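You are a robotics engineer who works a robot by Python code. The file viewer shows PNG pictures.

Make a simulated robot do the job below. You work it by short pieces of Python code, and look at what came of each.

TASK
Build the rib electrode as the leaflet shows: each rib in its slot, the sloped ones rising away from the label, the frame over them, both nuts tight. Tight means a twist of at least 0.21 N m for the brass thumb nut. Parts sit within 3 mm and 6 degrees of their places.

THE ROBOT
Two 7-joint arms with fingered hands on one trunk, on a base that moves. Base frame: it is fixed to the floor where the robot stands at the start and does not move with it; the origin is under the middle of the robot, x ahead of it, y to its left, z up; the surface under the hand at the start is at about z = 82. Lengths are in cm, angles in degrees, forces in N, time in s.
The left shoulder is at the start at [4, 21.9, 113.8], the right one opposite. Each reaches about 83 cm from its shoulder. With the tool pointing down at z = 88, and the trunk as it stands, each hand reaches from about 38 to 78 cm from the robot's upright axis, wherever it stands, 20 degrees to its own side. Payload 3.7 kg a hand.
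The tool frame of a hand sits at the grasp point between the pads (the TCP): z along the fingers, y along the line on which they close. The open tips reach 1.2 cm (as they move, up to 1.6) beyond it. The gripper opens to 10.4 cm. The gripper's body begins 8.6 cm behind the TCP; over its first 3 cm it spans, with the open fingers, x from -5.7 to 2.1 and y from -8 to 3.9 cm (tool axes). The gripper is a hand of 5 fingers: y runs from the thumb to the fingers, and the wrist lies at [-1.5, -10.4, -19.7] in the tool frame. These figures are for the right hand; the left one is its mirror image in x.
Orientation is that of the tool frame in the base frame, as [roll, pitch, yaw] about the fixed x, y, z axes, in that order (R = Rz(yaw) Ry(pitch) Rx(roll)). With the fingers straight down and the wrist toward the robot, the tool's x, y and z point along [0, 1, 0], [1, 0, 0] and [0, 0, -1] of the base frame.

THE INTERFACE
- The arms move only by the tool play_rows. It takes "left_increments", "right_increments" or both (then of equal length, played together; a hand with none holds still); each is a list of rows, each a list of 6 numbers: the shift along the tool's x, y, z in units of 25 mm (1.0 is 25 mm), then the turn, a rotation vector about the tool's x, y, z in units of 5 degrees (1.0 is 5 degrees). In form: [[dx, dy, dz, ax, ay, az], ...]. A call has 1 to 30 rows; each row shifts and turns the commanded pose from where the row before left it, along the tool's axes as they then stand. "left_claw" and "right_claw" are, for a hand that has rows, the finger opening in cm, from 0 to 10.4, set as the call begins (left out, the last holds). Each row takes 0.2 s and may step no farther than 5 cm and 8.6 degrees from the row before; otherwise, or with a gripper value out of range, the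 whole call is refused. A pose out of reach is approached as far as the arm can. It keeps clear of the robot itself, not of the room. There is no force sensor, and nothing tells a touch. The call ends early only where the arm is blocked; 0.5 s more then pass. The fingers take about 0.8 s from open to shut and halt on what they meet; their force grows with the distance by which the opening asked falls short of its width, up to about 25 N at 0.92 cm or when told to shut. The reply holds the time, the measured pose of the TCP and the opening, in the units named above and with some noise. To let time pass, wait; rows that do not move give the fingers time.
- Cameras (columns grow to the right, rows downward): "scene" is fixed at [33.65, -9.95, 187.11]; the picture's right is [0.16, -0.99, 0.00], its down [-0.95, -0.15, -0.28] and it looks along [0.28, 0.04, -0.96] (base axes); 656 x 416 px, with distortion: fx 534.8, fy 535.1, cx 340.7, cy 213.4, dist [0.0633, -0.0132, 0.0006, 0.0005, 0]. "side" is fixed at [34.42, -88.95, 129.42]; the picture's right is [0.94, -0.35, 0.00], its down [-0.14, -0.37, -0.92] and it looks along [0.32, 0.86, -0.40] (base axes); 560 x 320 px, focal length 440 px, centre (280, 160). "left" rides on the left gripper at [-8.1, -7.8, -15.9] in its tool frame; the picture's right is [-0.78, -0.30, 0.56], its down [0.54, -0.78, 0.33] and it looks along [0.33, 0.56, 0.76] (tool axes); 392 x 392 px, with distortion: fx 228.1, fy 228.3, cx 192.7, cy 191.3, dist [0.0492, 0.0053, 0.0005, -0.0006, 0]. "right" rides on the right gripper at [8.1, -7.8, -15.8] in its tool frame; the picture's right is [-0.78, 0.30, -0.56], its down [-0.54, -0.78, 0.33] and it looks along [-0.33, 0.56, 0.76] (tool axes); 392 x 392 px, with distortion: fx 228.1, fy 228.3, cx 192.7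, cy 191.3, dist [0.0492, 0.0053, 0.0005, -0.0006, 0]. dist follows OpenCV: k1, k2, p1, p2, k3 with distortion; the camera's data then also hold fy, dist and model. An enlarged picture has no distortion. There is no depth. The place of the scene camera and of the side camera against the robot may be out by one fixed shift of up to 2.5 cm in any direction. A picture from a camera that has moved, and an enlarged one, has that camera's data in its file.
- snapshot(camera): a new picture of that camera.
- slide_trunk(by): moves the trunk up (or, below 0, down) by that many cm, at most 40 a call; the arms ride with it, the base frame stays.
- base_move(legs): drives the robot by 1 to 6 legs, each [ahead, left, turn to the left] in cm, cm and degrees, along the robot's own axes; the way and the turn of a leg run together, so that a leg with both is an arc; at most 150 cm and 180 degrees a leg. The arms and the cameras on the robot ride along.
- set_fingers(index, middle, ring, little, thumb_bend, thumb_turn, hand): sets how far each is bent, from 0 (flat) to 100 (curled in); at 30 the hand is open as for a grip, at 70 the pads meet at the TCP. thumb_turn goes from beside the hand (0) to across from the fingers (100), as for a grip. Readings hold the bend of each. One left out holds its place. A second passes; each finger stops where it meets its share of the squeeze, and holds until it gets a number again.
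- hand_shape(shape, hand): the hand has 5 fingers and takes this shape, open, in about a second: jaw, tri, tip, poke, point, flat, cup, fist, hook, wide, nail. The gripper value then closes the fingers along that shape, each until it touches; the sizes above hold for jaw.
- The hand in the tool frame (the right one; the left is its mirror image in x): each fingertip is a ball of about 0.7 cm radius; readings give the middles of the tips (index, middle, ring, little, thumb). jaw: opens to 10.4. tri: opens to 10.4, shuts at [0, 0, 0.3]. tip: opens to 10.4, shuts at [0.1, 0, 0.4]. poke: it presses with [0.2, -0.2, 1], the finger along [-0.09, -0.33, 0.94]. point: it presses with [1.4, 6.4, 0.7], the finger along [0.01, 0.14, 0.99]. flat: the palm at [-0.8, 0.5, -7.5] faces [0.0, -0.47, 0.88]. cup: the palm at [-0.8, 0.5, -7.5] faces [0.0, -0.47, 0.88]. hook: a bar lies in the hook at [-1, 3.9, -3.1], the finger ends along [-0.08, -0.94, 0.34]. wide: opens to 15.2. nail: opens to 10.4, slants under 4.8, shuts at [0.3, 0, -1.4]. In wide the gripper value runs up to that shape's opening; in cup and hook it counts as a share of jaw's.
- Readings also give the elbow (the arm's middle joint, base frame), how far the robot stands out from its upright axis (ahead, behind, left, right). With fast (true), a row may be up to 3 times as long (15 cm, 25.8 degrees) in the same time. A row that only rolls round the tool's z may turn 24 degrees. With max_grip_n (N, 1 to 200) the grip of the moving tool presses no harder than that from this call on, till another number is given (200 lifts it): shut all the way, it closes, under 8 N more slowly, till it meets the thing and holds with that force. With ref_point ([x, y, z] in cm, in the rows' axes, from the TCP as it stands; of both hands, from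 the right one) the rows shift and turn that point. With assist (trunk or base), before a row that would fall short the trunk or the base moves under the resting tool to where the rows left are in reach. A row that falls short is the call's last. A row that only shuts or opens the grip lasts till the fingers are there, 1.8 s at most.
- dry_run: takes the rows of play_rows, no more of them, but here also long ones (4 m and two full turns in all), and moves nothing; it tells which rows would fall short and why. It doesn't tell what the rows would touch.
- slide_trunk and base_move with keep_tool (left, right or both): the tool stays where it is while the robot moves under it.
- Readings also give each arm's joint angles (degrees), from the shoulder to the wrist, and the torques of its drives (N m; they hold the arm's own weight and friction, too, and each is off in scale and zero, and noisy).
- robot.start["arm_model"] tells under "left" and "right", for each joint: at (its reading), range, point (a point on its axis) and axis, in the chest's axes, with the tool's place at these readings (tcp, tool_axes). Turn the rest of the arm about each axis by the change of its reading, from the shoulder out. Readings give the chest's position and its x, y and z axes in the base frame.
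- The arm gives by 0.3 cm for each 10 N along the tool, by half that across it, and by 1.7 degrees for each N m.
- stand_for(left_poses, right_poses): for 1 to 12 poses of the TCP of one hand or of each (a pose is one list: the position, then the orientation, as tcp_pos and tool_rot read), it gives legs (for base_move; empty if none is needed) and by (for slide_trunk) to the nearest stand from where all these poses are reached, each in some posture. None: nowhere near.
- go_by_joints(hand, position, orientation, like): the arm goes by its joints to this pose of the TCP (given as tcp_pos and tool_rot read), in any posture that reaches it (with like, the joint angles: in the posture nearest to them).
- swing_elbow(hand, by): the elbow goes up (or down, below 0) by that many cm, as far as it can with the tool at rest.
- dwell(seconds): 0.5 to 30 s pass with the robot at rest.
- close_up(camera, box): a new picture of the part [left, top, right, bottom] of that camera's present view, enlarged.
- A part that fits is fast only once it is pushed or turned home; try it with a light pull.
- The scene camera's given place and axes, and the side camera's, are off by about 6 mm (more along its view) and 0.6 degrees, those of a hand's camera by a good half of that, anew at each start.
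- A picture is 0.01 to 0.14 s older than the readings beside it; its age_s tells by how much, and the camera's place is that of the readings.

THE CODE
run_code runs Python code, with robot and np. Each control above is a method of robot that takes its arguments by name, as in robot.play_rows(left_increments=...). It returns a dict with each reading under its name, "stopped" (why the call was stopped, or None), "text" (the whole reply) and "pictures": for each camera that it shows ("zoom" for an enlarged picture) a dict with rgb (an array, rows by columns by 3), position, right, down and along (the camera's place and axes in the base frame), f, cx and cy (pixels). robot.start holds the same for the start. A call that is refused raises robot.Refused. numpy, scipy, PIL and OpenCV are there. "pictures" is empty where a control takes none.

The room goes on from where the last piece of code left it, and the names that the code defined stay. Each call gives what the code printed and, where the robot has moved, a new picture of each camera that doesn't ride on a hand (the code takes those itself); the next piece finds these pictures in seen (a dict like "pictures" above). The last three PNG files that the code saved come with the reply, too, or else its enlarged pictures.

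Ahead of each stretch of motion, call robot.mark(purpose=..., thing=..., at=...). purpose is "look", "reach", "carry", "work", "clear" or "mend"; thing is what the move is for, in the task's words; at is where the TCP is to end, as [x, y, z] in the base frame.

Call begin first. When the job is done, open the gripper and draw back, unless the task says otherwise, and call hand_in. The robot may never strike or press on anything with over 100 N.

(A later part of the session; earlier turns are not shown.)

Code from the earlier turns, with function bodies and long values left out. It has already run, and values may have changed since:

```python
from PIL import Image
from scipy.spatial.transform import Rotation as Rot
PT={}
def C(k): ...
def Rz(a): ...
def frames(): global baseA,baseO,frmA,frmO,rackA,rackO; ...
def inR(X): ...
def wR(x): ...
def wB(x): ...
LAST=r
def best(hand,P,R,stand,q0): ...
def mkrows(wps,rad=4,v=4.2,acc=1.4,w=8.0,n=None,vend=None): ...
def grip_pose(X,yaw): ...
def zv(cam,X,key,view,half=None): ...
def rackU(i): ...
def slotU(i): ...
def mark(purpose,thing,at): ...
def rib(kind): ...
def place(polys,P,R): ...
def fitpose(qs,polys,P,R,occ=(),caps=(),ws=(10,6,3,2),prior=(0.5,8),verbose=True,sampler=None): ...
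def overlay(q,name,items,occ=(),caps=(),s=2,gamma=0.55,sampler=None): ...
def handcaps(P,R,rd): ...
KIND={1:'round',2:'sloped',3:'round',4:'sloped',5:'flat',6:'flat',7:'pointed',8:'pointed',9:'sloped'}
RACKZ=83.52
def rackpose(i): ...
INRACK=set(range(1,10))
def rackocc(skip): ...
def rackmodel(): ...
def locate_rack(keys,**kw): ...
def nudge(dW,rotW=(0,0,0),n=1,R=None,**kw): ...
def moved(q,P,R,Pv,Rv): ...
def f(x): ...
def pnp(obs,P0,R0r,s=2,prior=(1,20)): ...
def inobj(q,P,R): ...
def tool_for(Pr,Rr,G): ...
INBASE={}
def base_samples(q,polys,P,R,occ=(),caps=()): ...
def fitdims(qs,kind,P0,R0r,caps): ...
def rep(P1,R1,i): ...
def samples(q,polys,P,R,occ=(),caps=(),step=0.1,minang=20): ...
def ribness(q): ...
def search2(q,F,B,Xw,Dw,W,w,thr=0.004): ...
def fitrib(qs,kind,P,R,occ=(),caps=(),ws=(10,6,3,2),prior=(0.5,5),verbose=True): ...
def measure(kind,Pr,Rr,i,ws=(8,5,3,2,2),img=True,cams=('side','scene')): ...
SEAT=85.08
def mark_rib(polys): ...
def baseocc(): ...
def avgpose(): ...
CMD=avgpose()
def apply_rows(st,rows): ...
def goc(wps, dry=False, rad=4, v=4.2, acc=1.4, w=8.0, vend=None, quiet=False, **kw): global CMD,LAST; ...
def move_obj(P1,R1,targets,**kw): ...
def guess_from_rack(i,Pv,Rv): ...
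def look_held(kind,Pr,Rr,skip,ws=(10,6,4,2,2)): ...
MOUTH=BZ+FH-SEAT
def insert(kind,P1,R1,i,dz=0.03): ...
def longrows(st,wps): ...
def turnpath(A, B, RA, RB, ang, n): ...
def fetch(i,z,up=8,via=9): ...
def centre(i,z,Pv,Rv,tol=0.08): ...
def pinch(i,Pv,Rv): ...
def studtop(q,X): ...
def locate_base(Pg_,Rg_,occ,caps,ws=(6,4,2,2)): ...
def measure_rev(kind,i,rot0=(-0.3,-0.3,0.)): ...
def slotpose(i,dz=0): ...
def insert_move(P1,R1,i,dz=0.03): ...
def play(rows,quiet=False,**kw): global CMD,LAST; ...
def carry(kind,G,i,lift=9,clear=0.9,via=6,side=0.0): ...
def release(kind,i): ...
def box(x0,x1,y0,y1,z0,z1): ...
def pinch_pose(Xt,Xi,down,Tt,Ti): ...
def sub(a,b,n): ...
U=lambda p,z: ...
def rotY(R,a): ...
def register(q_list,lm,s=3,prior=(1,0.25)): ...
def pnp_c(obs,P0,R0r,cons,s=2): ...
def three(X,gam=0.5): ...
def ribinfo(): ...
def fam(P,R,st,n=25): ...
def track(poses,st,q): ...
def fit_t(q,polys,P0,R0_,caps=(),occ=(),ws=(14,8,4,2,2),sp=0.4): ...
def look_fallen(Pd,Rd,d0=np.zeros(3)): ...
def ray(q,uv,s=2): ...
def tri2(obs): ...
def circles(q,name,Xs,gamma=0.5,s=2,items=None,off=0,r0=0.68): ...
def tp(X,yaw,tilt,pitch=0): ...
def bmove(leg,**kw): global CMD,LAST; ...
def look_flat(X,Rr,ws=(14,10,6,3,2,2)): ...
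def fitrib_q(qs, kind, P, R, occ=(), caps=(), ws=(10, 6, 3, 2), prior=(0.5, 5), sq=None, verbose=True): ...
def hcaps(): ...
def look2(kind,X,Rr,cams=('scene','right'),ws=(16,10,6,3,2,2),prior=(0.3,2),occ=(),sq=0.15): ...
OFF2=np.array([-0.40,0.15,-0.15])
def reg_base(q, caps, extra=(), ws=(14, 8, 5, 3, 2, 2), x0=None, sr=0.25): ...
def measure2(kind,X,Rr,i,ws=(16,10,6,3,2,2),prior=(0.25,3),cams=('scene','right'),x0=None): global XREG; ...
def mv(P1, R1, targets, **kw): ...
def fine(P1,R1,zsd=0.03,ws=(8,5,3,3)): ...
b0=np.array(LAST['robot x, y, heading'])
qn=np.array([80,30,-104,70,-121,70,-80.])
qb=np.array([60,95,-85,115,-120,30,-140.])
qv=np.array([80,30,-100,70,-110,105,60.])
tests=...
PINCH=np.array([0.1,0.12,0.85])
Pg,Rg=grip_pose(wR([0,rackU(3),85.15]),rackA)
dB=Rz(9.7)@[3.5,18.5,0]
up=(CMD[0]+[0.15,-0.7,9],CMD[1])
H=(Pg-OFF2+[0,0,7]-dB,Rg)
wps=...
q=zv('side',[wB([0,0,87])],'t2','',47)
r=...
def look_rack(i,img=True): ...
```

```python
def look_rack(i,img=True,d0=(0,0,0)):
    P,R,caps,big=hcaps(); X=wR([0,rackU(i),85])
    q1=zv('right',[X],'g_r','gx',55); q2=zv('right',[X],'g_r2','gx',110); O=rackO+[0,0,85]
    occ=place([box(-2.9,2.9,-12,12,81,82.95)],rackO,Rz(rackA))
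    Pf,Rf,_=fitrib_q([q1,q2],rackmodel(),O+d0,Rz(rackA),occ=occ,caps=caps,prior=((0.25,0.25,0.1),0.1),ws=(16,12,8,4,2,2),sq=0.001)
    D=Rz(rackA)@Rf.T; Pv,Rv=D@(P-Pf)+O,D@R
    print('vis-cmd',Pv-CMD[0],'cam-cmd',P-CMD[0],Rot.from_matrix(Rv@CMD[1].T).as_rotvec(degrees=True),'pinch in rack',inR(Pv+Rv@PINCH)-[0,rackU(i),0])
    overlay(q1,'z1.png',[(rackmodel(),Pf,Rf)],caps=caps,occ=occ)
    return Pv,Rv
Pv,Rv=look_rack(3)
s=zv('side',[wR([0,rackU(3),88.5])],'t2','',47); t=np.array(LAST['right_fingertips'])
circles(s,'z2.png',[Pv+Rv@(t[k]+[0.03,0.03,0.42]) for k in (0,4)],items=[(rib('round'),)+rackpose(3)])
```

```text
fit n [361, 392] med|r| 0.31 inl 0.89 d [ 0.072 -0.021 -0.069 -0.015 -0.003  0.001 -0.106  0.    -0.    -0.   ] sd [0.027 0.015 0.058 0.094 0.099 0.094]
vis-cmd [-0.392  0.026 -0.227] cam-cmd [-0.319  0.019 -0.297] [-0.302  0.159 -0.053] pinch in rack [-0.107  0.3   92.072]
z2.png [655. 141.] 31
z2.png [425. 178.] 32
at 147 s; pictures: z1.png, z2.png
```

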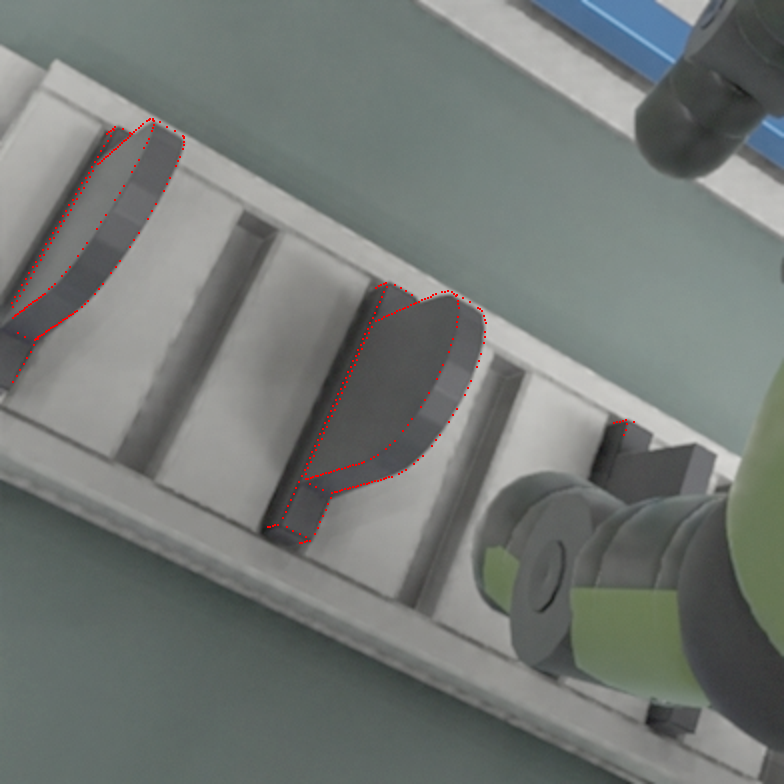

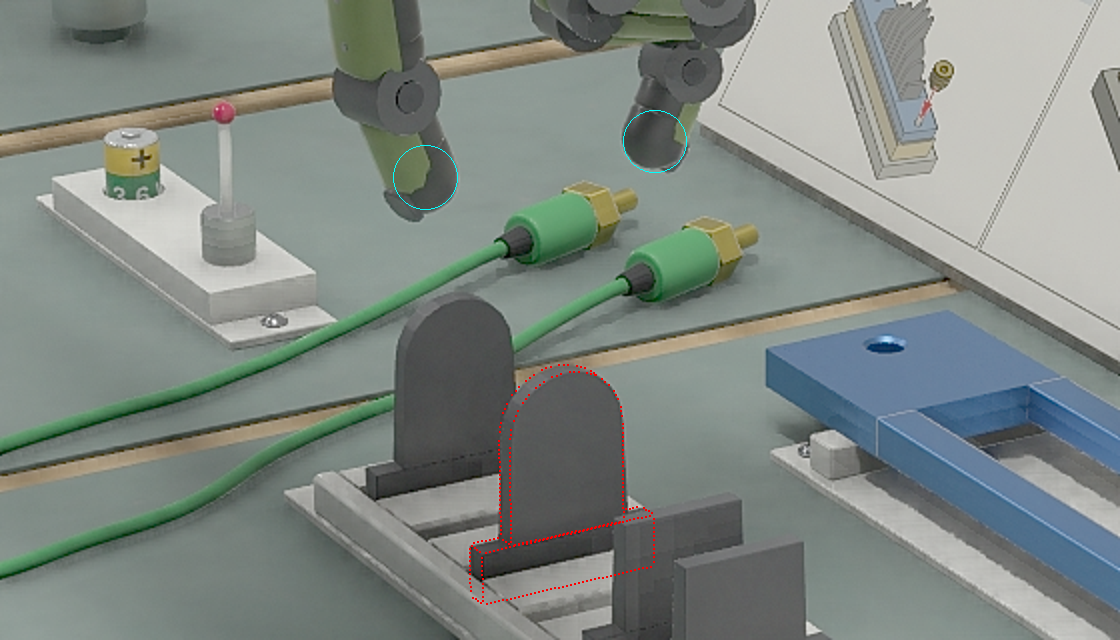

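```python
def down_to(i,z,Pv,Rv):
    d=wR([0,rackU(i),z])-(Pv+Rv@PINCH); h=d*[1,1,0]
    r=goc([(CMD[0]+h+[0,0,d[2]*0.35],CMD[1]),(CMD[0]+d,CMD[1])],rad=1.5,acc=1.0,vend=0.6)
    return check_rack(i)
def check_rack(i):
    Pv,Rv=look_rack(i); s=zv('side',[wR([0,rackU(i),85.5])],'t2','',32); t=np.array(LAST['right_fingertips'])
    B=[Pv+Rv@(t[k]+[0.03,0.03,0.42]) for k in (0,4)]; circles(s,'z2.png',B,items=[(rib(KIND[i]),)+rackpose(i)])
    for X in B: print('ball',inR(X)-[0,rackU(i),RACKZ])
    return Pv,Rv
Pv,Rv=down_to(3,85.15,Pv,Rv)
```

```text
t 148.7 stopped None | pos [67.4, 13.76, 85.93] rot [-179.7, 0.2, 99.8] w 4.13 tip [54.0, 93.0, 95.0, 96.0, 54.0, 100.0]
 tips [0.08, 2.76, 0.42] [0.01, -2.88, 0.27] mid [-0.87, -0.44, -4.72] q [78.9, 2.9, -103.9, 88.5, -139.0, 77.6, -82.5] elbow [59.15, -17.89, 113.57]
 tau [14.42, -2.32, 6.25, 0.14, -0.71, 0.01, -0.05] base [21.17, -2.67, 9.8] chest [21.42, -2.31, 120.14]
6 rows; cam-cmd [-0.441  0.229 -0.289] read-cmd [-0.458 -0.076 -0.298] [-0.248  0.261 -0.14 ]
fit n [214, 317] med|r| 0.32 inl 0.91 d [ 0.015  0.286 -0.103 -0.007 -0.003  0.007 -0.04  -0.     0.    -0.   ] sd [0.031 0.016 0.046 0.093 0.1   0.096]
vis-cmd [-0.406 -0.055 -0.185] cam-cmd [-0.441  0.229 -0.289] [-0.218  0.241 -0.081] pinch in rack [-0.029 -0.076 85.192]
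z2.png [715. 307.] 45
z2.png [385. 370.] 46
ball [ 2.641 -0.065  1.669]
ball [-2.998 -0.137  1.846]
at 149 s; pictures: scene, side, z1.png, z2.png
```

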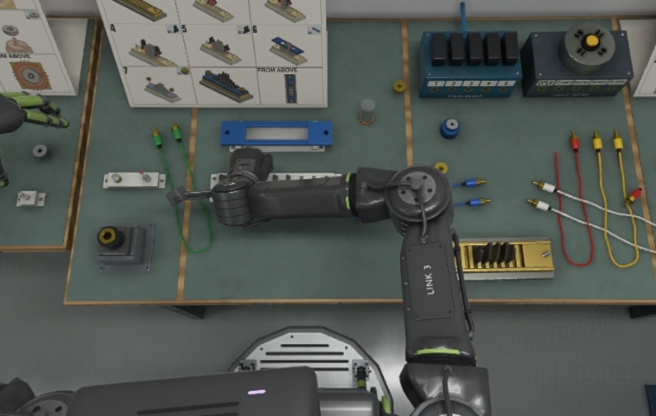

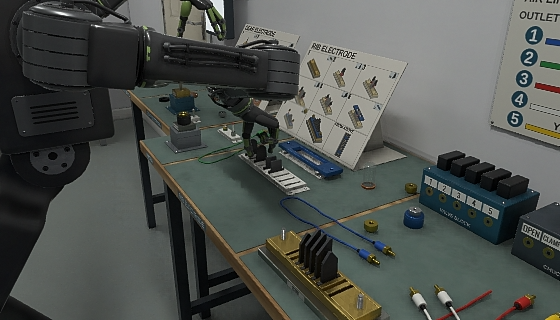

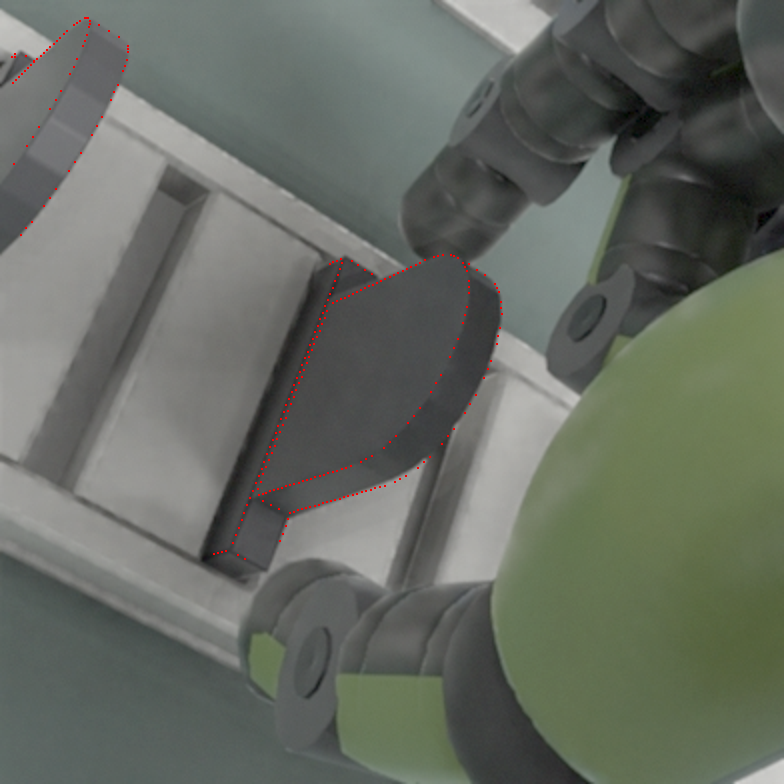

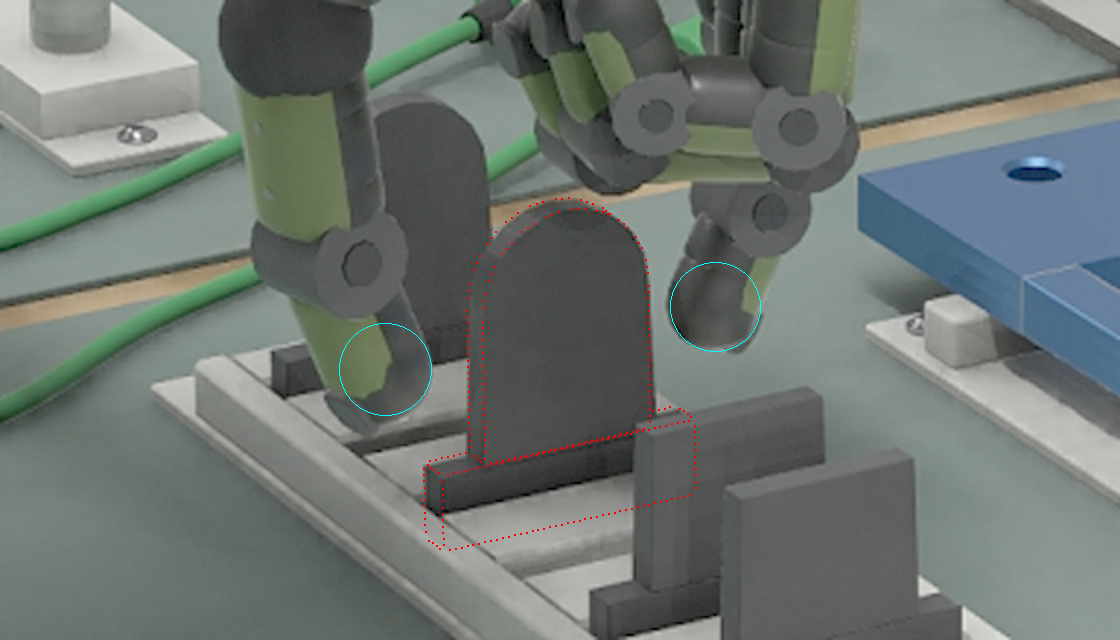

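```python
def close_on(i,z,Pv,Rv,f=7):
    d=wR([0,rackU(i),z])-(Pv+Rv@PINCH); d=Rz(rackA)@(Rz(rackA).T@d*[1,1,0])
    if np.linalg.norm(d)>0.05: play(mkrows([CMD,(CMD[0]+d,CMD[1])],n=1),quiet=True)
    else: d=d*0
    r=play([[0]*6],right_claw=0,max_grip_n=f)
    P,R,caps,big=hcaps(); Pr,Rr=rackpose(i); kind=KIND[i]
    q=zv('right',[Pr+[0,0,1.5]],'h_r','hx',50); s=zv('side',[Pr+[0,0,1.5]],'t2','',32)
    P1,R1,dh=fitrib_q([q,s],kind,Pr,Rr,occ=rackocc(i),caps=caps,ws=(16,10,6,3,2,2),prior=((0.1,0.1,0.04),2.5),sq=0.2)
    Pv2=P-dh; print('rib vs rack',inR(P1)-[0,rackU(i),RACKZ],Rot.from_matrix(Rz(rackA).T@R1).as_rotvec(degrees=True),'vis-cmd',Pv2-CMD[0])
    G=(R.T@(P1-Pv2),R.T@R1); t=np.array(LAST['right_fingertips']); print('in hand',G[0],'balls in rib',[G[1].T@(t[k]+[0.03,0.03,0.42]-G[0]) for k in (0,4)])
    overlay(q,'z1.png',[(rib(kind),P1+dh,R1)],caps=caps,occ=rackocc(i)); overlay(s,'z2.png',[(rib(kind),P1,R1)],caps=caps,occ=rackocc(i))
    return G
G=close_on(3,85.15,Pv,Rv)
```

```text
t 150.5 stopped None | pos [67.56, 13.83, 85.97] rot [-179.7, 0.2, 99.8] w 2.59 tip [60.0, 96.0, 98.0, 99.0, 61.0, 100.0]
 tips [0.14, 1.93, 0.43] [-0.03, -1.93, 0.26] mid [-0.85, -0.4, -5.24] q [78.9, 2.7, -103.9, 88.3, -139.0, 77.6, -82.5] elbow [59.15, -17.61, 113.65]
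 tau [14.12, -2.22, 5.95, 0.71, -0.57, 0.04, -0.01] base [21.17, -2.67, 9.8] chest [21.44, -2.3, 120.14]
fit n [25, 127] med|r| 0.44 inl 0.82 d [-0.08   0.081  0.041 -0.785 -1.2   -0.078 -0.001 -0.137 -0.247  0.035] sd [0.042 0.063 0.029 0.96  0.719 1.437]
rib vs rack [-0.08   0.081  0.041] [-0.785 -1.2   -0.078] vis-cmd [-0.215  0.359 -0.17 ]
in hand [-0.186 -0.218  2.499] balls in rib [array([2.215, 0.348, 1.6  ]), array([-1.639,  0.163,  1.86 ])]
at 151 s; pictures: scene, side, z1.png, z2.png
```

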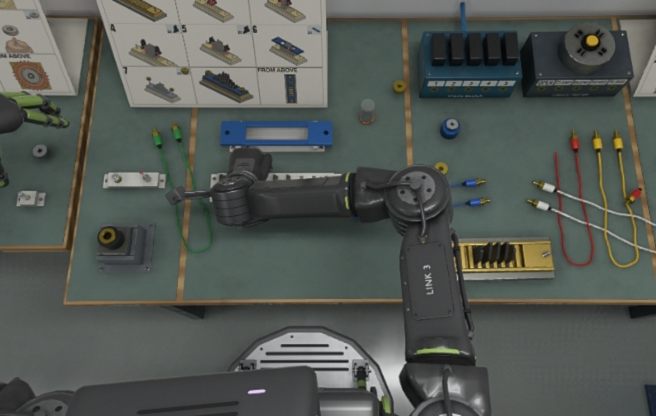

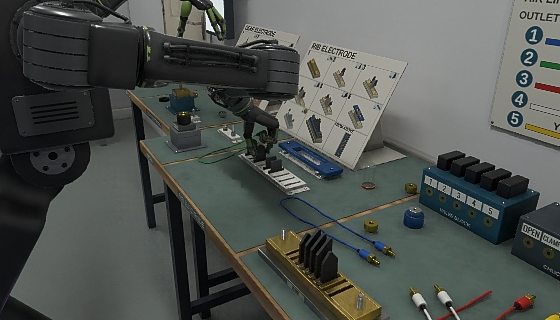

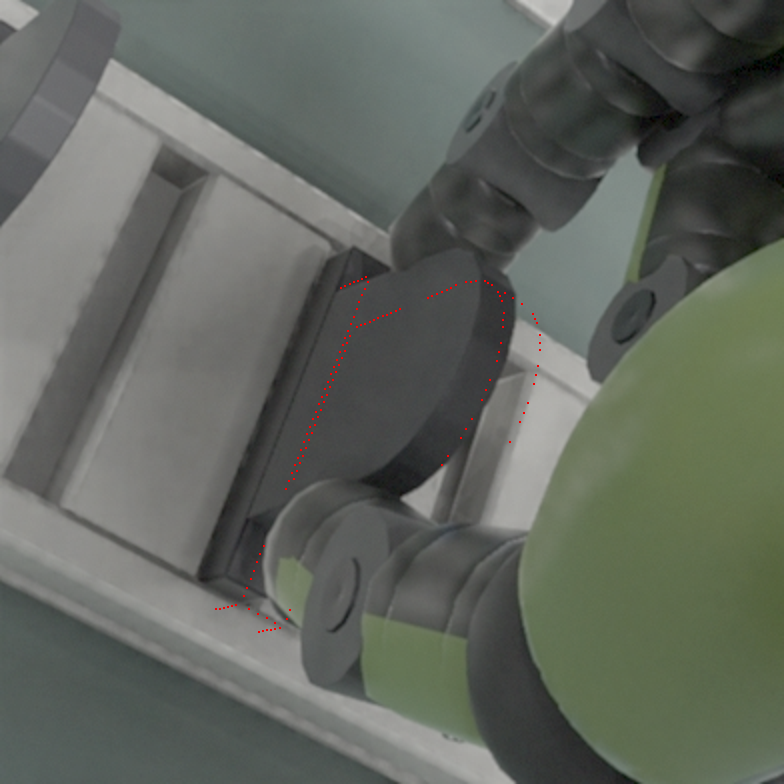

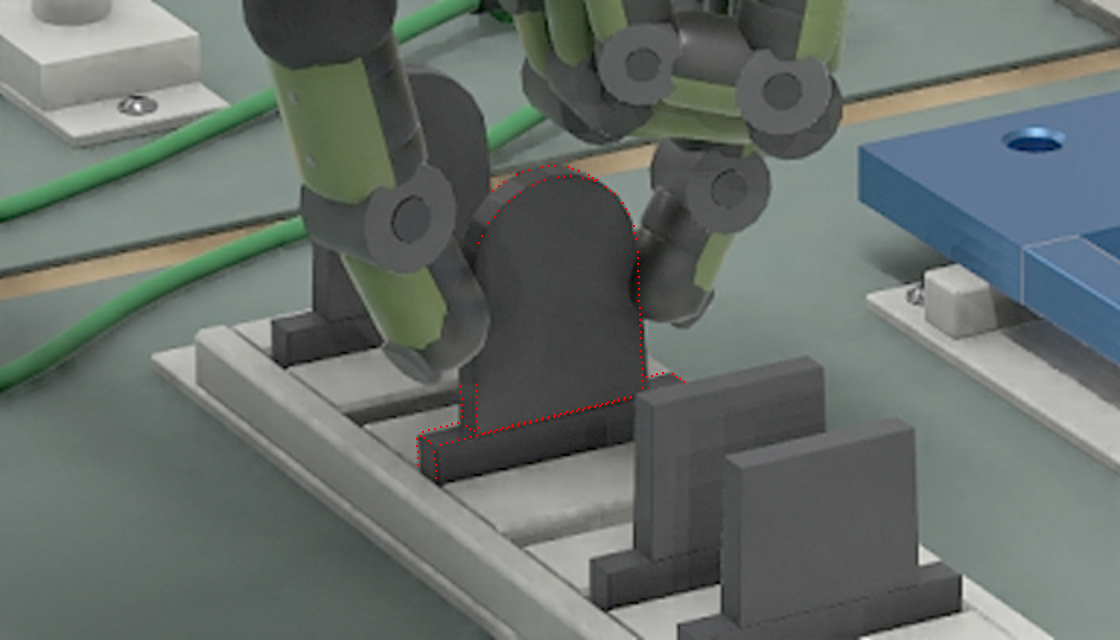

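```python
def Gnom(i,off,Pr=None,Rr=None):
    a,b=rackpose(i); Pr=a if Pr is None else Pr; Rr=b if Rr is None else Rr
    return CMD[1].T@(Pr-CMD[0]-off),CMD[1].T@Rr
OFFR=np.array([-0.40,-0.03,-0.18]); OFF2=np.array([-0.48,0.0,-0.08])
G=Gnom(3,OFFR,wR([-0.08,rackU(3)+0.03,RACKZ+0.02]),Rz(rackA)@Rot.from_rotvec([-0.5,-1.2,0],degrees=True).as_matrix()); print(G[0])
INRACK.discard(3)
def carry2(kind,G,i,lift=9,clear=0.8,via=7.5,side=0.0,dry=False):
    tg=slotpose(i,MOUTH+clear); tg=(tg[0]+Rz(baseA)@[0,side,0],tg[1])
    Pt,Rt=tool_for(*tg,G); Pt=Pt-OFF2
    wps=[(CMD[0]+[0,0,lift],CMD[1]),(Pt+[0,0,via],Rt),(Pt,Rt)]
    if dry: goc(wps,dry=True,rad=[3,2.5],acc=1.0,vend=0.7); return
    mark('carry',kind+' rib',tool_for(*slotpose(i),G)[0])
    r=goc(wps,rad=[3,2.5],acc=1.0,vend=0.7)
    return tg
carry2('round',G,8,lift=10,side=-0.35,dry=True)
```

```text
[0.104 0.025 2.508]
22 every row is in reach
right fingertips at the last pose, as now bent (base frame): [[63.7, -39.6, 89.1], [61.7, -40.9, 94.7], [61.8, -42.7, 95.5], [61.9, -43.7, 96.1], [59.9, -40.4, 89.3]]
at 151 s; pictures: scene, side
```

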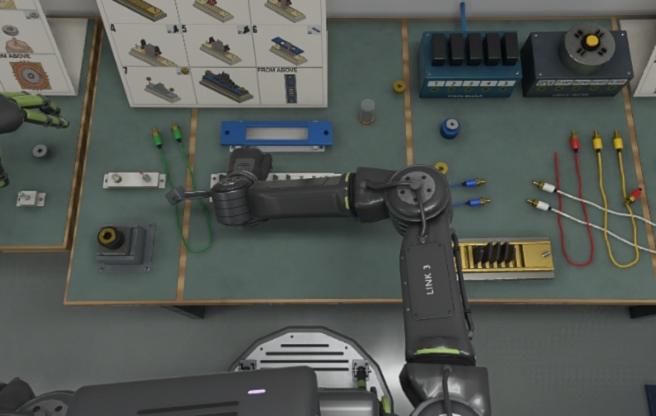

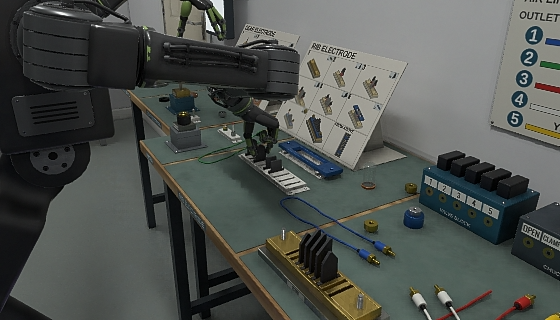

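```python
tg=carry2('round',G,8,lift=10,side=-0.35)
def measure3(kind,X,Rr,i,ws=(16,10,6,3,2,2),prior=(0.25,2.5),cams=('side','scene')):
    P,R,caps,big=hcaps()
    qs=[zv(c,[X+Rr@[0,0,1.0 if c=='side' else 0.5]],'b_'+c,'bx',{'side':47,'scene':55}[c]) for c in cams]
    P1,R1,dh=fitrib_q(qs,kind,X,Rr,occ=baseocc(),caps=caps+big,ws=ws,prior=prior); rep(P1,R1,i); ims=[]
    for q in qs:
        overlay(q,'tmp.jpg',[(rib(kind),P1,R1)],occ=baseocc(),caps=caps+big,gamma=0.6); im=Image.open('tmp.jpg'); W_,H_=im.size
        ims.append(im.crop((W_//2-300,H_//2-320,W_//2+300,H_//2+320)).copy())
    o=Image.new('RGB',(600*len(ims),640))
    for n,im in enumerate(ims): o.paste(im,(600*n,0))
    o.save('z1.png'); return P1,R1
P1,R1=measure3('round',*tg,8)
```

```text
t 156.1 stopped None | pos [61.85, -39.93, 89.51] rot [-178.6, -0.4, 100.9] w 2.41 tip [60.0, 100.0, 100.0, 100.0, 61.0, 100.0]
 tips [0.14, 1.93, 0.43] [-0.03, -1.93, 0.26] mid [-0.86, -0.3, -5.8] q [85.8, 105.8, -109.0, 123.5, -119.4, 37.4, -150.7] elbow [27.26, -55.31, 119.78]
 tau [3.3, -0.32, 5.79, 0.75, -0.29, -0.61, -0.01] base [21.17, -2.67, 9.8] chest [21.26, -2.58, 119.89]
22 rows; cam-cmd [-0.545  0.114 -0.043] read-cmd [-0.338  0.133 -0.087] [-0.139  0.178 -0.316]
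fit n [166, 84] med|r| 0.23 inl 0.82 d [-0.256  0.205  0.074 -0.927  1.948 -0.039  0.027  0.     0.     0.   ] sd [0.02  0.016 0.019 0.362 0.711 0.513]
rib vs seat (v,u,z) [-0.276 -0.145  2.004] rot [-0.927  1.948 -0.039] | foot bottom vs slot mouth [-0.318 -0.165  0.875]
at 156 s; pictures: scene, side, z1.png
```

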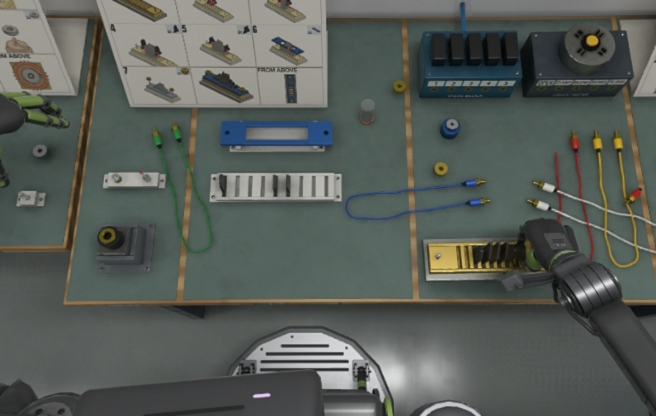

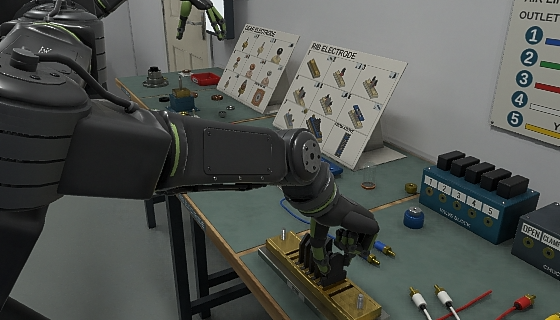

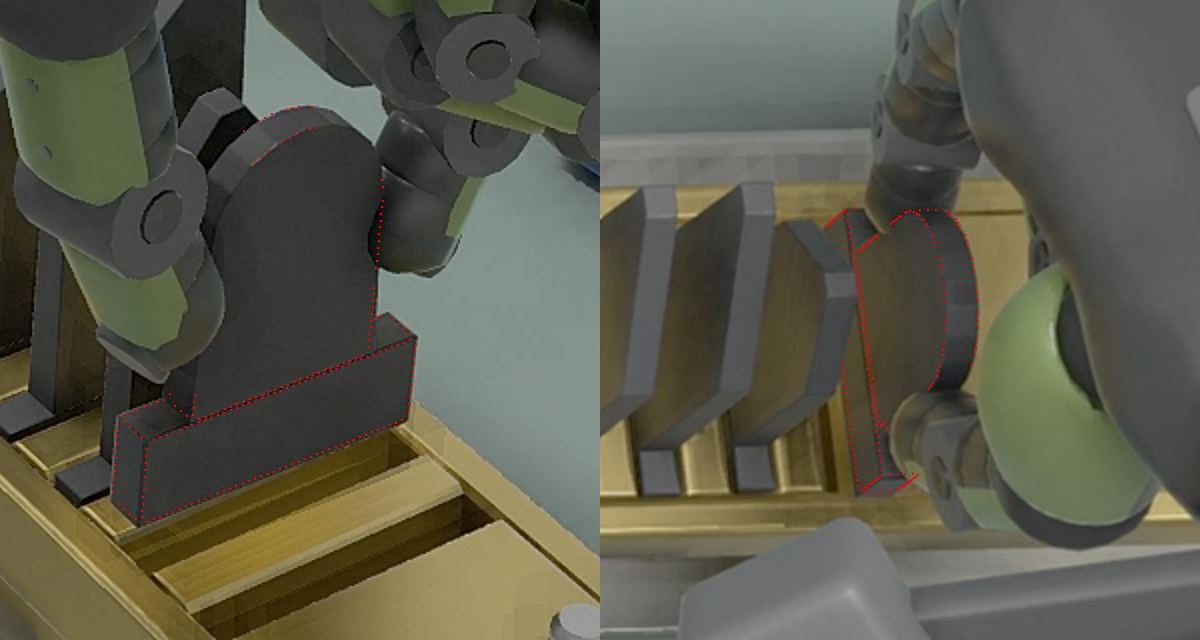

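```python
tg=slotpose(8,MOUTH+0.28)
r=mv(P1,R1,[tg],v=.5,acc=.3,w=3)
P1,R1=measure3('round',*tg,8,ws=(10,6,3,2,2),prior=(0.15,1.5))
```

```text
t 157.0 stopped None | pos [61.96, -39.86, 88.99] rot [179.6, -1.2, 101.4] w 2.41 tip [60.0, 100.0, 100.0, 100.0, 61.0, 100.0]
 tips [0.14, 1.93, 0.43] [0.13, -1.89, 0.31] mid [-0.86, -0.3, -5.8] q [85.5, 106.1, -110.7, 122.9, -121.0, 33.3, -150.2] elbow [27.25, -55.48, 119.71]
 tau [2.99, -0.18, 5.84, 0.38, -0.24, -0.67, 0.0] base [21.17, -2.67, 9.8] chest [21.25, -2.58, 119.89]
3 rows; cam-cmd [-0.375  0.248 -0.031] read-cmd [-0.378  0.065 -0.015] [-0.289  0.3    0.119]
fit n [193, 76] med|r| 0.23 inl 0.84 d [ 0.02  -0.063  0.091 -0.38  -0.046  0.3    0.061  0.     0.     0.   ] sd [0.022 0.019 0.022 0.372 0.601 0.515]
rib vs seat (v,u,z) [ 0.    -0.063  1.501] rot [-0.38  -0.046  0.3  ] | foot bottom vs slot mouth [ 0.001 -0.071  0.371]
at 157 s; pictures: scene, side, z1.png
```

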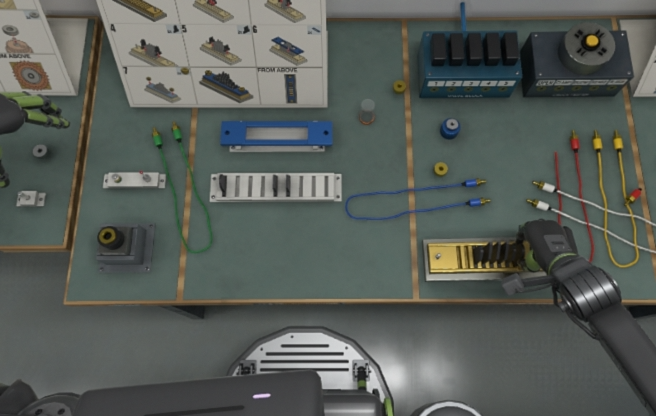

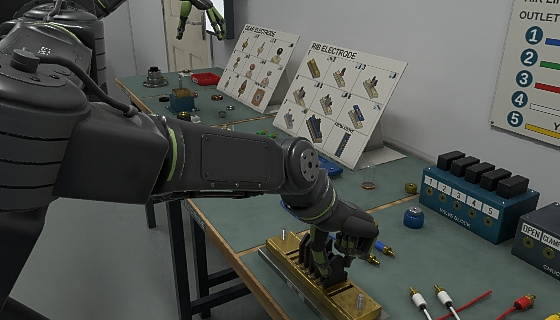

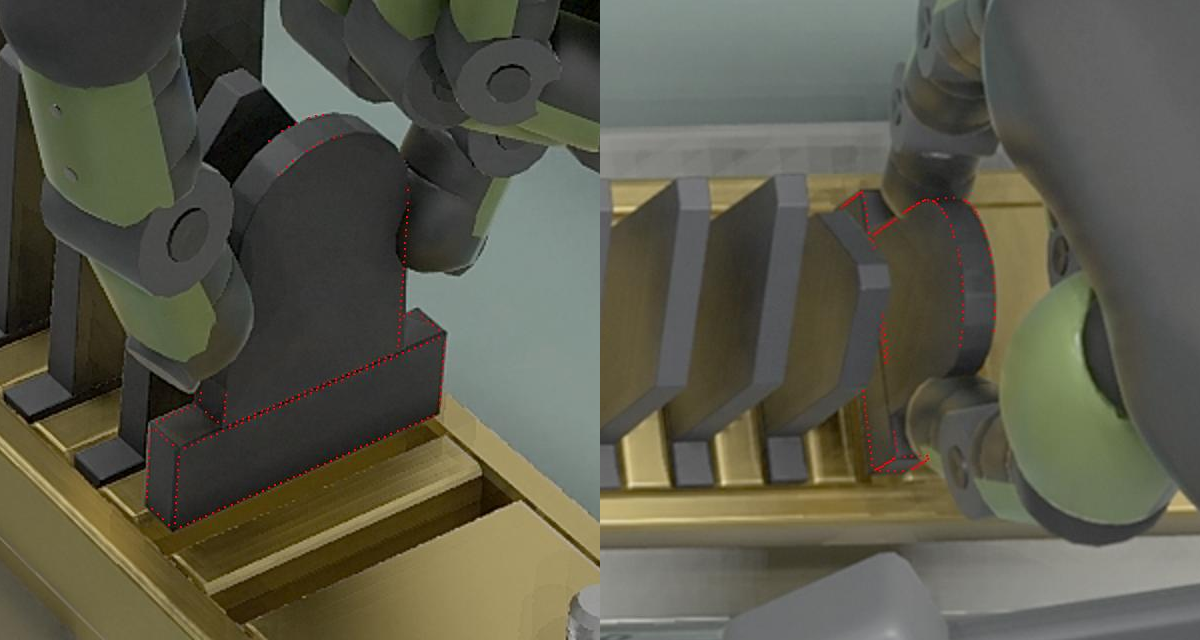

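```python
def insert2(P1,R1,i,dz=0.03):
    tg=slotpose(i,dz); mid=(np.r_[tg[0][:2],max(P1[2]-0.25,SEAT+MOUTH+0.1)],tg[1])
    P,R=CMD[0]+OFF2,CMD[1]; g=(R.T@(P1-P),R.T@R1); w=[]
    for a,b in (mid,tg):
        Pt,Rt=tool_for(a,b,g); w.append((Pt-OFF2,Rt))
    play(mkrows([CMD,w[0]],n=2)+mkrows(w,v=0.45,acc=0.2)); return tg
tg=insert2(P1,R1,8)
P1,R1=measure3('round',*tg,8,ws=(10,6,3,2,2),prior=(0.15,1.5))
```

```text
t 158.5 stopped None | pos [61.85, -39.79, 87.52] rot [179.4, -1.8, 100.9] w 2.35 tip [60.0, 100.0, 100.0, 100.0, 61.0, 100.0]
 tips [0.14, 1.93, 0.43] [0.13, -1.89, 0.31] mid [-0.86, -0.3, -5.8] q [85.1, 105.3, -112.7, 122.0, -123.3, 31.3, -147.8] elbow [27.95, -55.29, 119.41]
 tau [2.34, -0.06, 5.47, 0.54, -0.19, -0.79, 0.04] base [21.17, -2.67, 9.8] chest [21.26, -2.69, 119.56]
fit n [109, 23] med|r| 0.41 inl 0.84 d [ 0.015  0.029  0.029 -1.273 -0.439 -0.379  0.001  0.     0.     0.   ] sd [0.042 0.043 0.04  0.819 0.916 0.96 ]
rib vs seat (v,u,z) [-0.005  0.029  0.059] rot [-1.273 -0.439 -0.379] | foot bottom vs slot mouth [ 0.004  0.001 -1.071]
at 158 s; pictures: scene, side, z1.png
```

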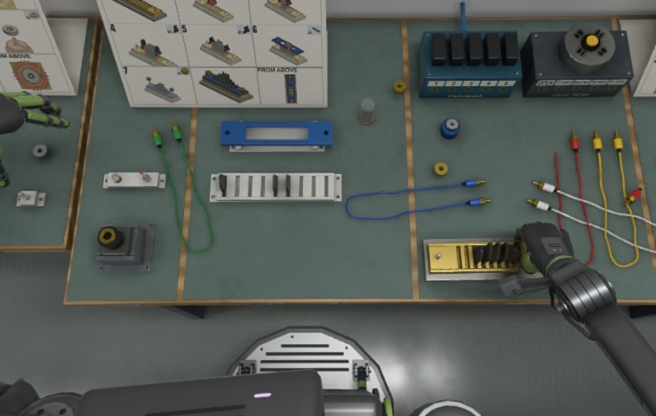

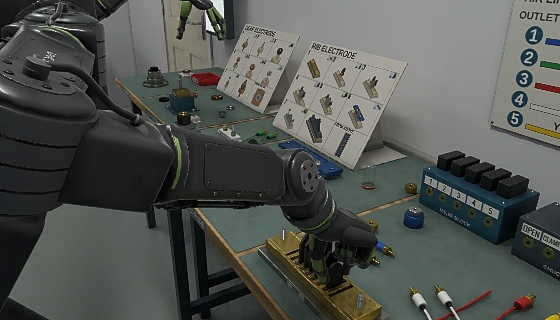

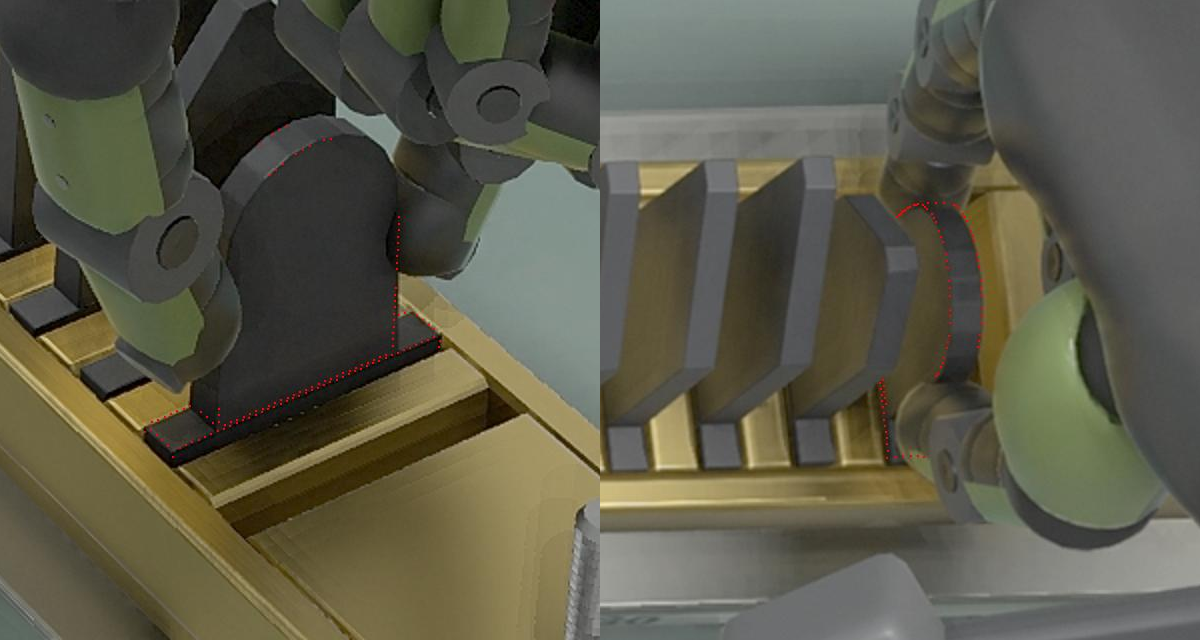

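```python
def release2(kind,i):
    mark('clear',kind+' rib',CMD[0]+[0,0,8])
    r=play([[0]*6],right_claw=4.2,quiet=True); INBASE[i]=(kind,)+slotpose(i)
def fetch2(i,z,up=8,via=7,dry=False):
    Pg,Rg=grip_pose(wR([0,rackU(i),z]),rackA); Pc=Pg-OFFR
    wps=[(CMD[0]+[0,0,up],CMD[1]),(Pc+[0,0,via],Rg),(Pc,Rg)]
    if dry: goc(wps,dry=True,rad=[2,3],vend=0.7); return
    mark('reach',KIND[i]+' rib',Pg)
    r=goc(wps,rad=[2,3],vend=0.7)
    return check_rack(i)
def look_rack(i,img=True):
    P,R,caps,big=hcaps(); X=wR([0,rackU(i),85]); d0=P-(CMD[0]+OFFR)
    q1=zv('right',[X],'g_r','gx',55); q2=zv('right',[X],'g_r2','gx',110); O=rackO+[0,0,85]
    occ=place([box(-2.9,2.9,-12,12,81,82.95)],rackO,Rz(rackA))
    Pf,Rf,_=fitrib_q([q1,q2],rackmodel(),O+d0,Rz(rackA),occ=occ,caps=caps,prior=((0.25,0.25,0.1),0.1),ws=(18,14,8,4,2,2),sq=0.001)
    D=Rz(rackA)@Rf.T; Pv,Rv=D@(P-Pf)+O,D@R
    print('vis-cmd',Pv-CMD[0],'cam-cmd',P-CMD[0],Rot.from_matrix(Rv@CMD[1].T).as_rotvec(degrees=True),'pinch in rack',inR(Pv+Rv@PINCH)-[0,rackU(i),0])
    overlay(q1,'z1.png',[(rackmodel(),Pf,Rf)],caps=caps,occ=occ)
    return Pv,Rv
release2('round',8)
Pv,Rv=fetch2(1,85.15,up=8.5)
```

```text
t 165.6 stopped None | pos [66.56, 18.8, 85.94] rot [-179.8, 0.3, 99.7] w 4.2 tip [53.0, 93.0, 95.0, 96.0, 54.0, 100.0]
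 tips [0.01, 2.78, 0.34] [0.01, -2.89, 0.35] mid [-0.93, -0.37, -4.69] q [73.6, -5.5, -97.3, 78.8, -142.5, 81.3, -87.7] elbow [57.52, -13.32, 110.59]
 tau [14.06, -3.4, 5.77, 0.7, -0.67, -0.15, -0.11] base [21.17, -2.67, 9.8] chest [21.42, -2.23, 119.6]
22 rows; cam-cmd [-0.472  0.081 -0.352] read-cmd [-0.418 -0.191 -0.24 ] [-0.33   0.146 -0.14 ]
fit n [155, 165] med|r| 0.34 inl 0.87 d [ 0.133  0.053  0.001 -0.002  0.003 -0.    -0.032  0.     0.     0.   ] sd [0.048 0.043 0.081 0.097 0.1   0.099]
vis-cmd [-0.522 -0.105 -0.181] cam-cmd [-0.472  0.081 -0.352] [-0.308  0.114 -0.09 ] pinch in rack [-0.136 -0.057 85.148]
z2.png [710. 309.] 43
z2.png [383. 376.] 44
ball [ 2.554 -0.121  1.711]
ball [-3.116 -0.112  1.717]
at 166 s; pictures: scene, side, z1.png, z2.png
```

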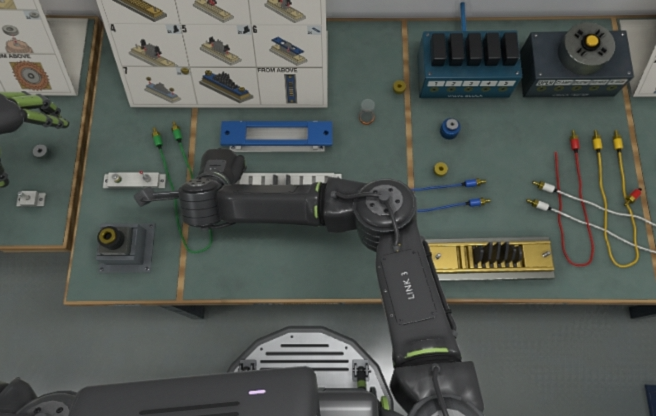

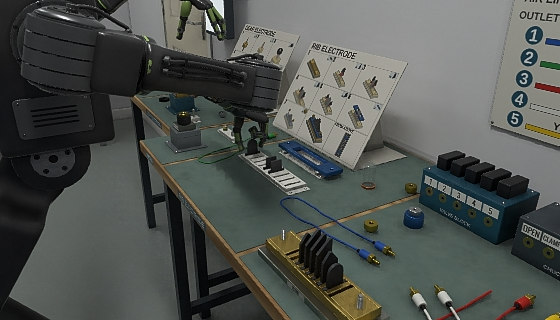

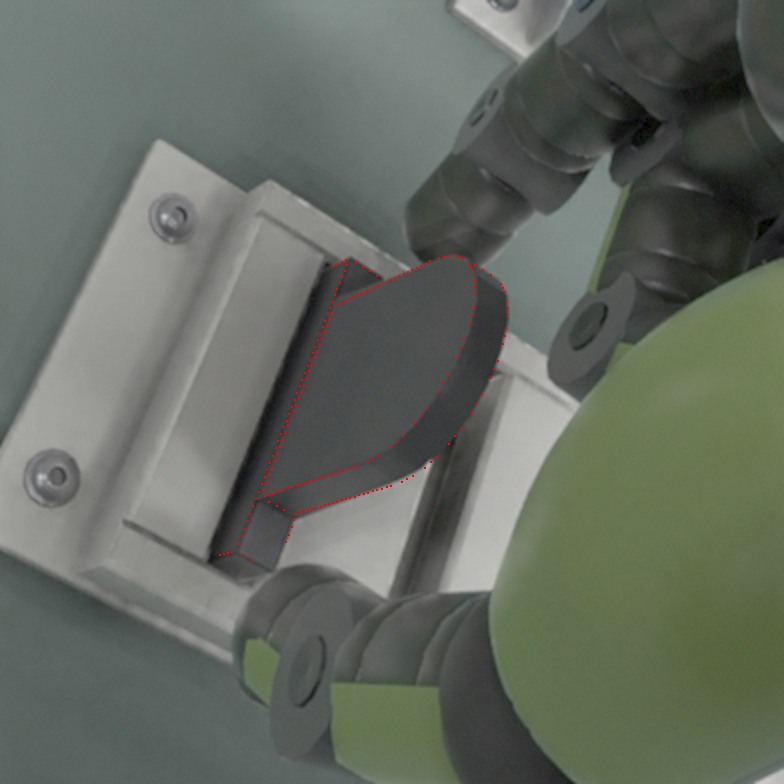

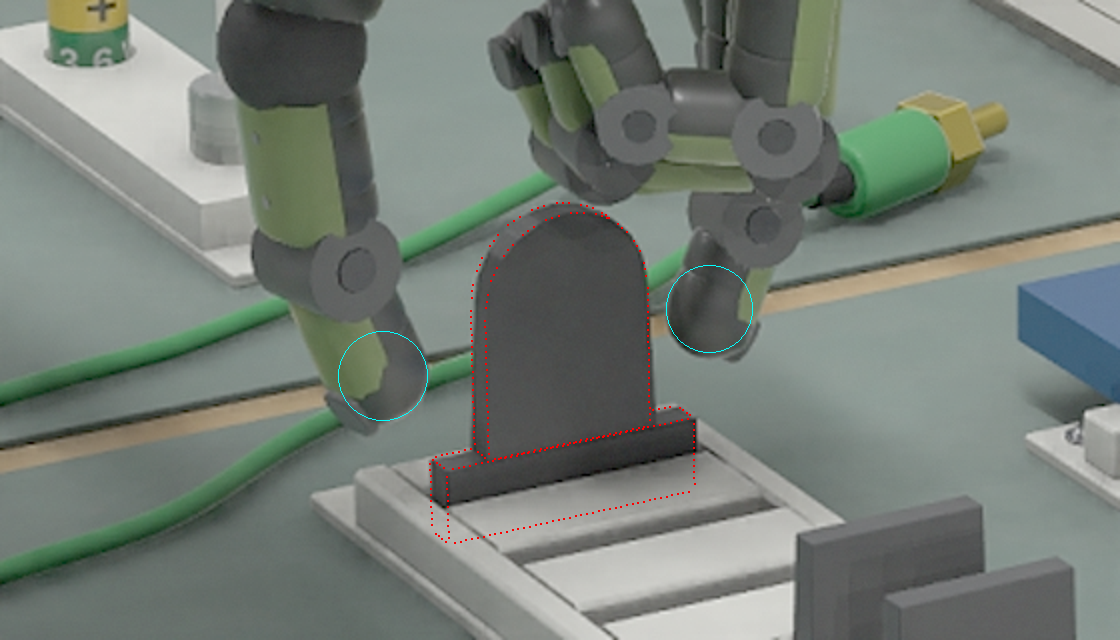

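```python
def close_on(i,z,Pv,Rv,f=7):
    global OFFR
    OFFR=0.4*OFFR+0.6*(Pv-CMD[0])
    d=wR([0.06,rackU(i)+0.02,z])-(Pv+Rv@PINCH); d=Rz(rackA)@(Rz(rackA).T@d*[1,1,0]); off=Pv-CMD[0]
    if np.linalg.norm(d)>0.07: play(mkrows([CMD,(CMD[0]+d,CMD[1])],n=1),quiet=True)
    r=play([[0]*6],right_claw=0,max_grip_n=f)
    P,R,caps,big=hcaps(); Pr,Rr=rackpose(i); kind=KIND[i]; d0=P-(CMD[0]+off)
    q=moved(zv('right',[Pr+[0,0,1.5]],'h_r','hx',50),P,R,P-d0,R); q['cam']='right'; s=zv('side',[Pr+[0,0,1.5]],'t2','',32)
    caps=[(a-d0,b-d0,r_) for a,b,r_ in caps]
    P1,R1,dh=fitrib_q([q,s],kind,Pr,Rr,occ=rackocc(i),caps=caps,ws=(18,12,6,3,2,2),prior=((0.1,0.1,0.04),2.5),sq=0.15)
    Pv2=P-d0-dh; print('rib vs rack',inR(P1)-[0,rackU(i),RACKZ],Rot.from_matrix(Rz(rackA).T@R1).as_rotvec(degrees=True),'vis-cmd',Pv2-CMD[0])
    G=(CMD[1].T@(P1-Pv2),CMD[1].T@R1); t=np.array(LAST['right_fingertips']); print('in hand',G[0],'balls in rib',[G[1].T@(t[k]+[0.03,0.03,0.42]-G[0]) for k in (0,4)])
    overlay(q,'z1.png',[(rib(kind),P1+dh,R1)],caps=caps,occ=rackocc(i)); overlay(s,'z2.png',[(rib(kind),P1,R1)],caps=caps,occ=rackocc(i))
    return G
G=close_on(1,85.15,Pv,Rv)
def revplan(G,i,side,lift=7,via=5,clear=0.8,off=None):
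    Gr=(G[0],G[1]@Rz(180)); tg=slotpose(i,MOUTH+clear); tg=(tg[0]+Rz(baseA)@[0,side,0],tg[1])
    Pt,Rt=tool_for(*tg,Gr); Pt=Pt-(OFF2 if off is None else off)
    A=(CMD[0]+[0,0,lift],CMD[1]); B=(Pt+[0,0,via],Rt)
    return Gr,tg,[A]+turnpath(A[0],B[0],A[1],B[1],-179,6)+[(Pt,Rt)]
Gr,tg,wps=revplan(G,2,0.35)
rows=mkrows([CMD]+wps,rad=2.5,acc=1.0,vend=0.7); print(len(rows)); print(robot.dry_run(right_increments=longrows(CMD,wps))['text'])
```

```text
t 167.6 stopped None | pos [66.86, 19.0, 85.75] rot [-179.9, 0.3, 99.7] w 2.43 tip [61.0, 96.0, 98.0, 100.0, 60.0, 100.0]
 tips [0.04, 1.82, 0.41] [0.02, -2.1, 0.29] mid [-0.78, -0.29, -5.16] q [73.6, -5.8, -97.3, 78.0, -142.4, 80.9, -88.0] elbow [57.67, -13.06, 110.57]
 tau [13.92, -3.36, 5.81, 1.15, -0.52, 0.0, -0.04] base [21.17, -2.67, 9.8] chest [21.44, -2.22, 119.6]
fit n [109, 156] med|r| 0.39 inl 0.9 d [-0.08   0.03   0.022  0.192 -1.071  0.601 -0.012 -0.057 -0.111  0.046] sd [0.039 0.06  0.027 0.52  0.609 0.826]
rib vs rack [-0.08   0.03   0.022] [ 0.192 -1.071  0.601] vis-cmd [-0.465  0.007 -0.227]
in hand [ 0.006 -0.098  2.411] balls in rib [array([1.978, 0.049, 1.544]), array([-1.94 ,  0.071,  1.737])]
30
every row is in reach
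right fingertips at the last pose, as now bent (base frame): [[58.0, -30.8, 89.0], [59.9, -29.6, 94.6], [59.9, -27.9, 95.4], [59.8, -26.9, 96.0], [61.9, -30.1, 89.2]]
at 168 s; pictures: scene, side, z1.png, z2.png
```

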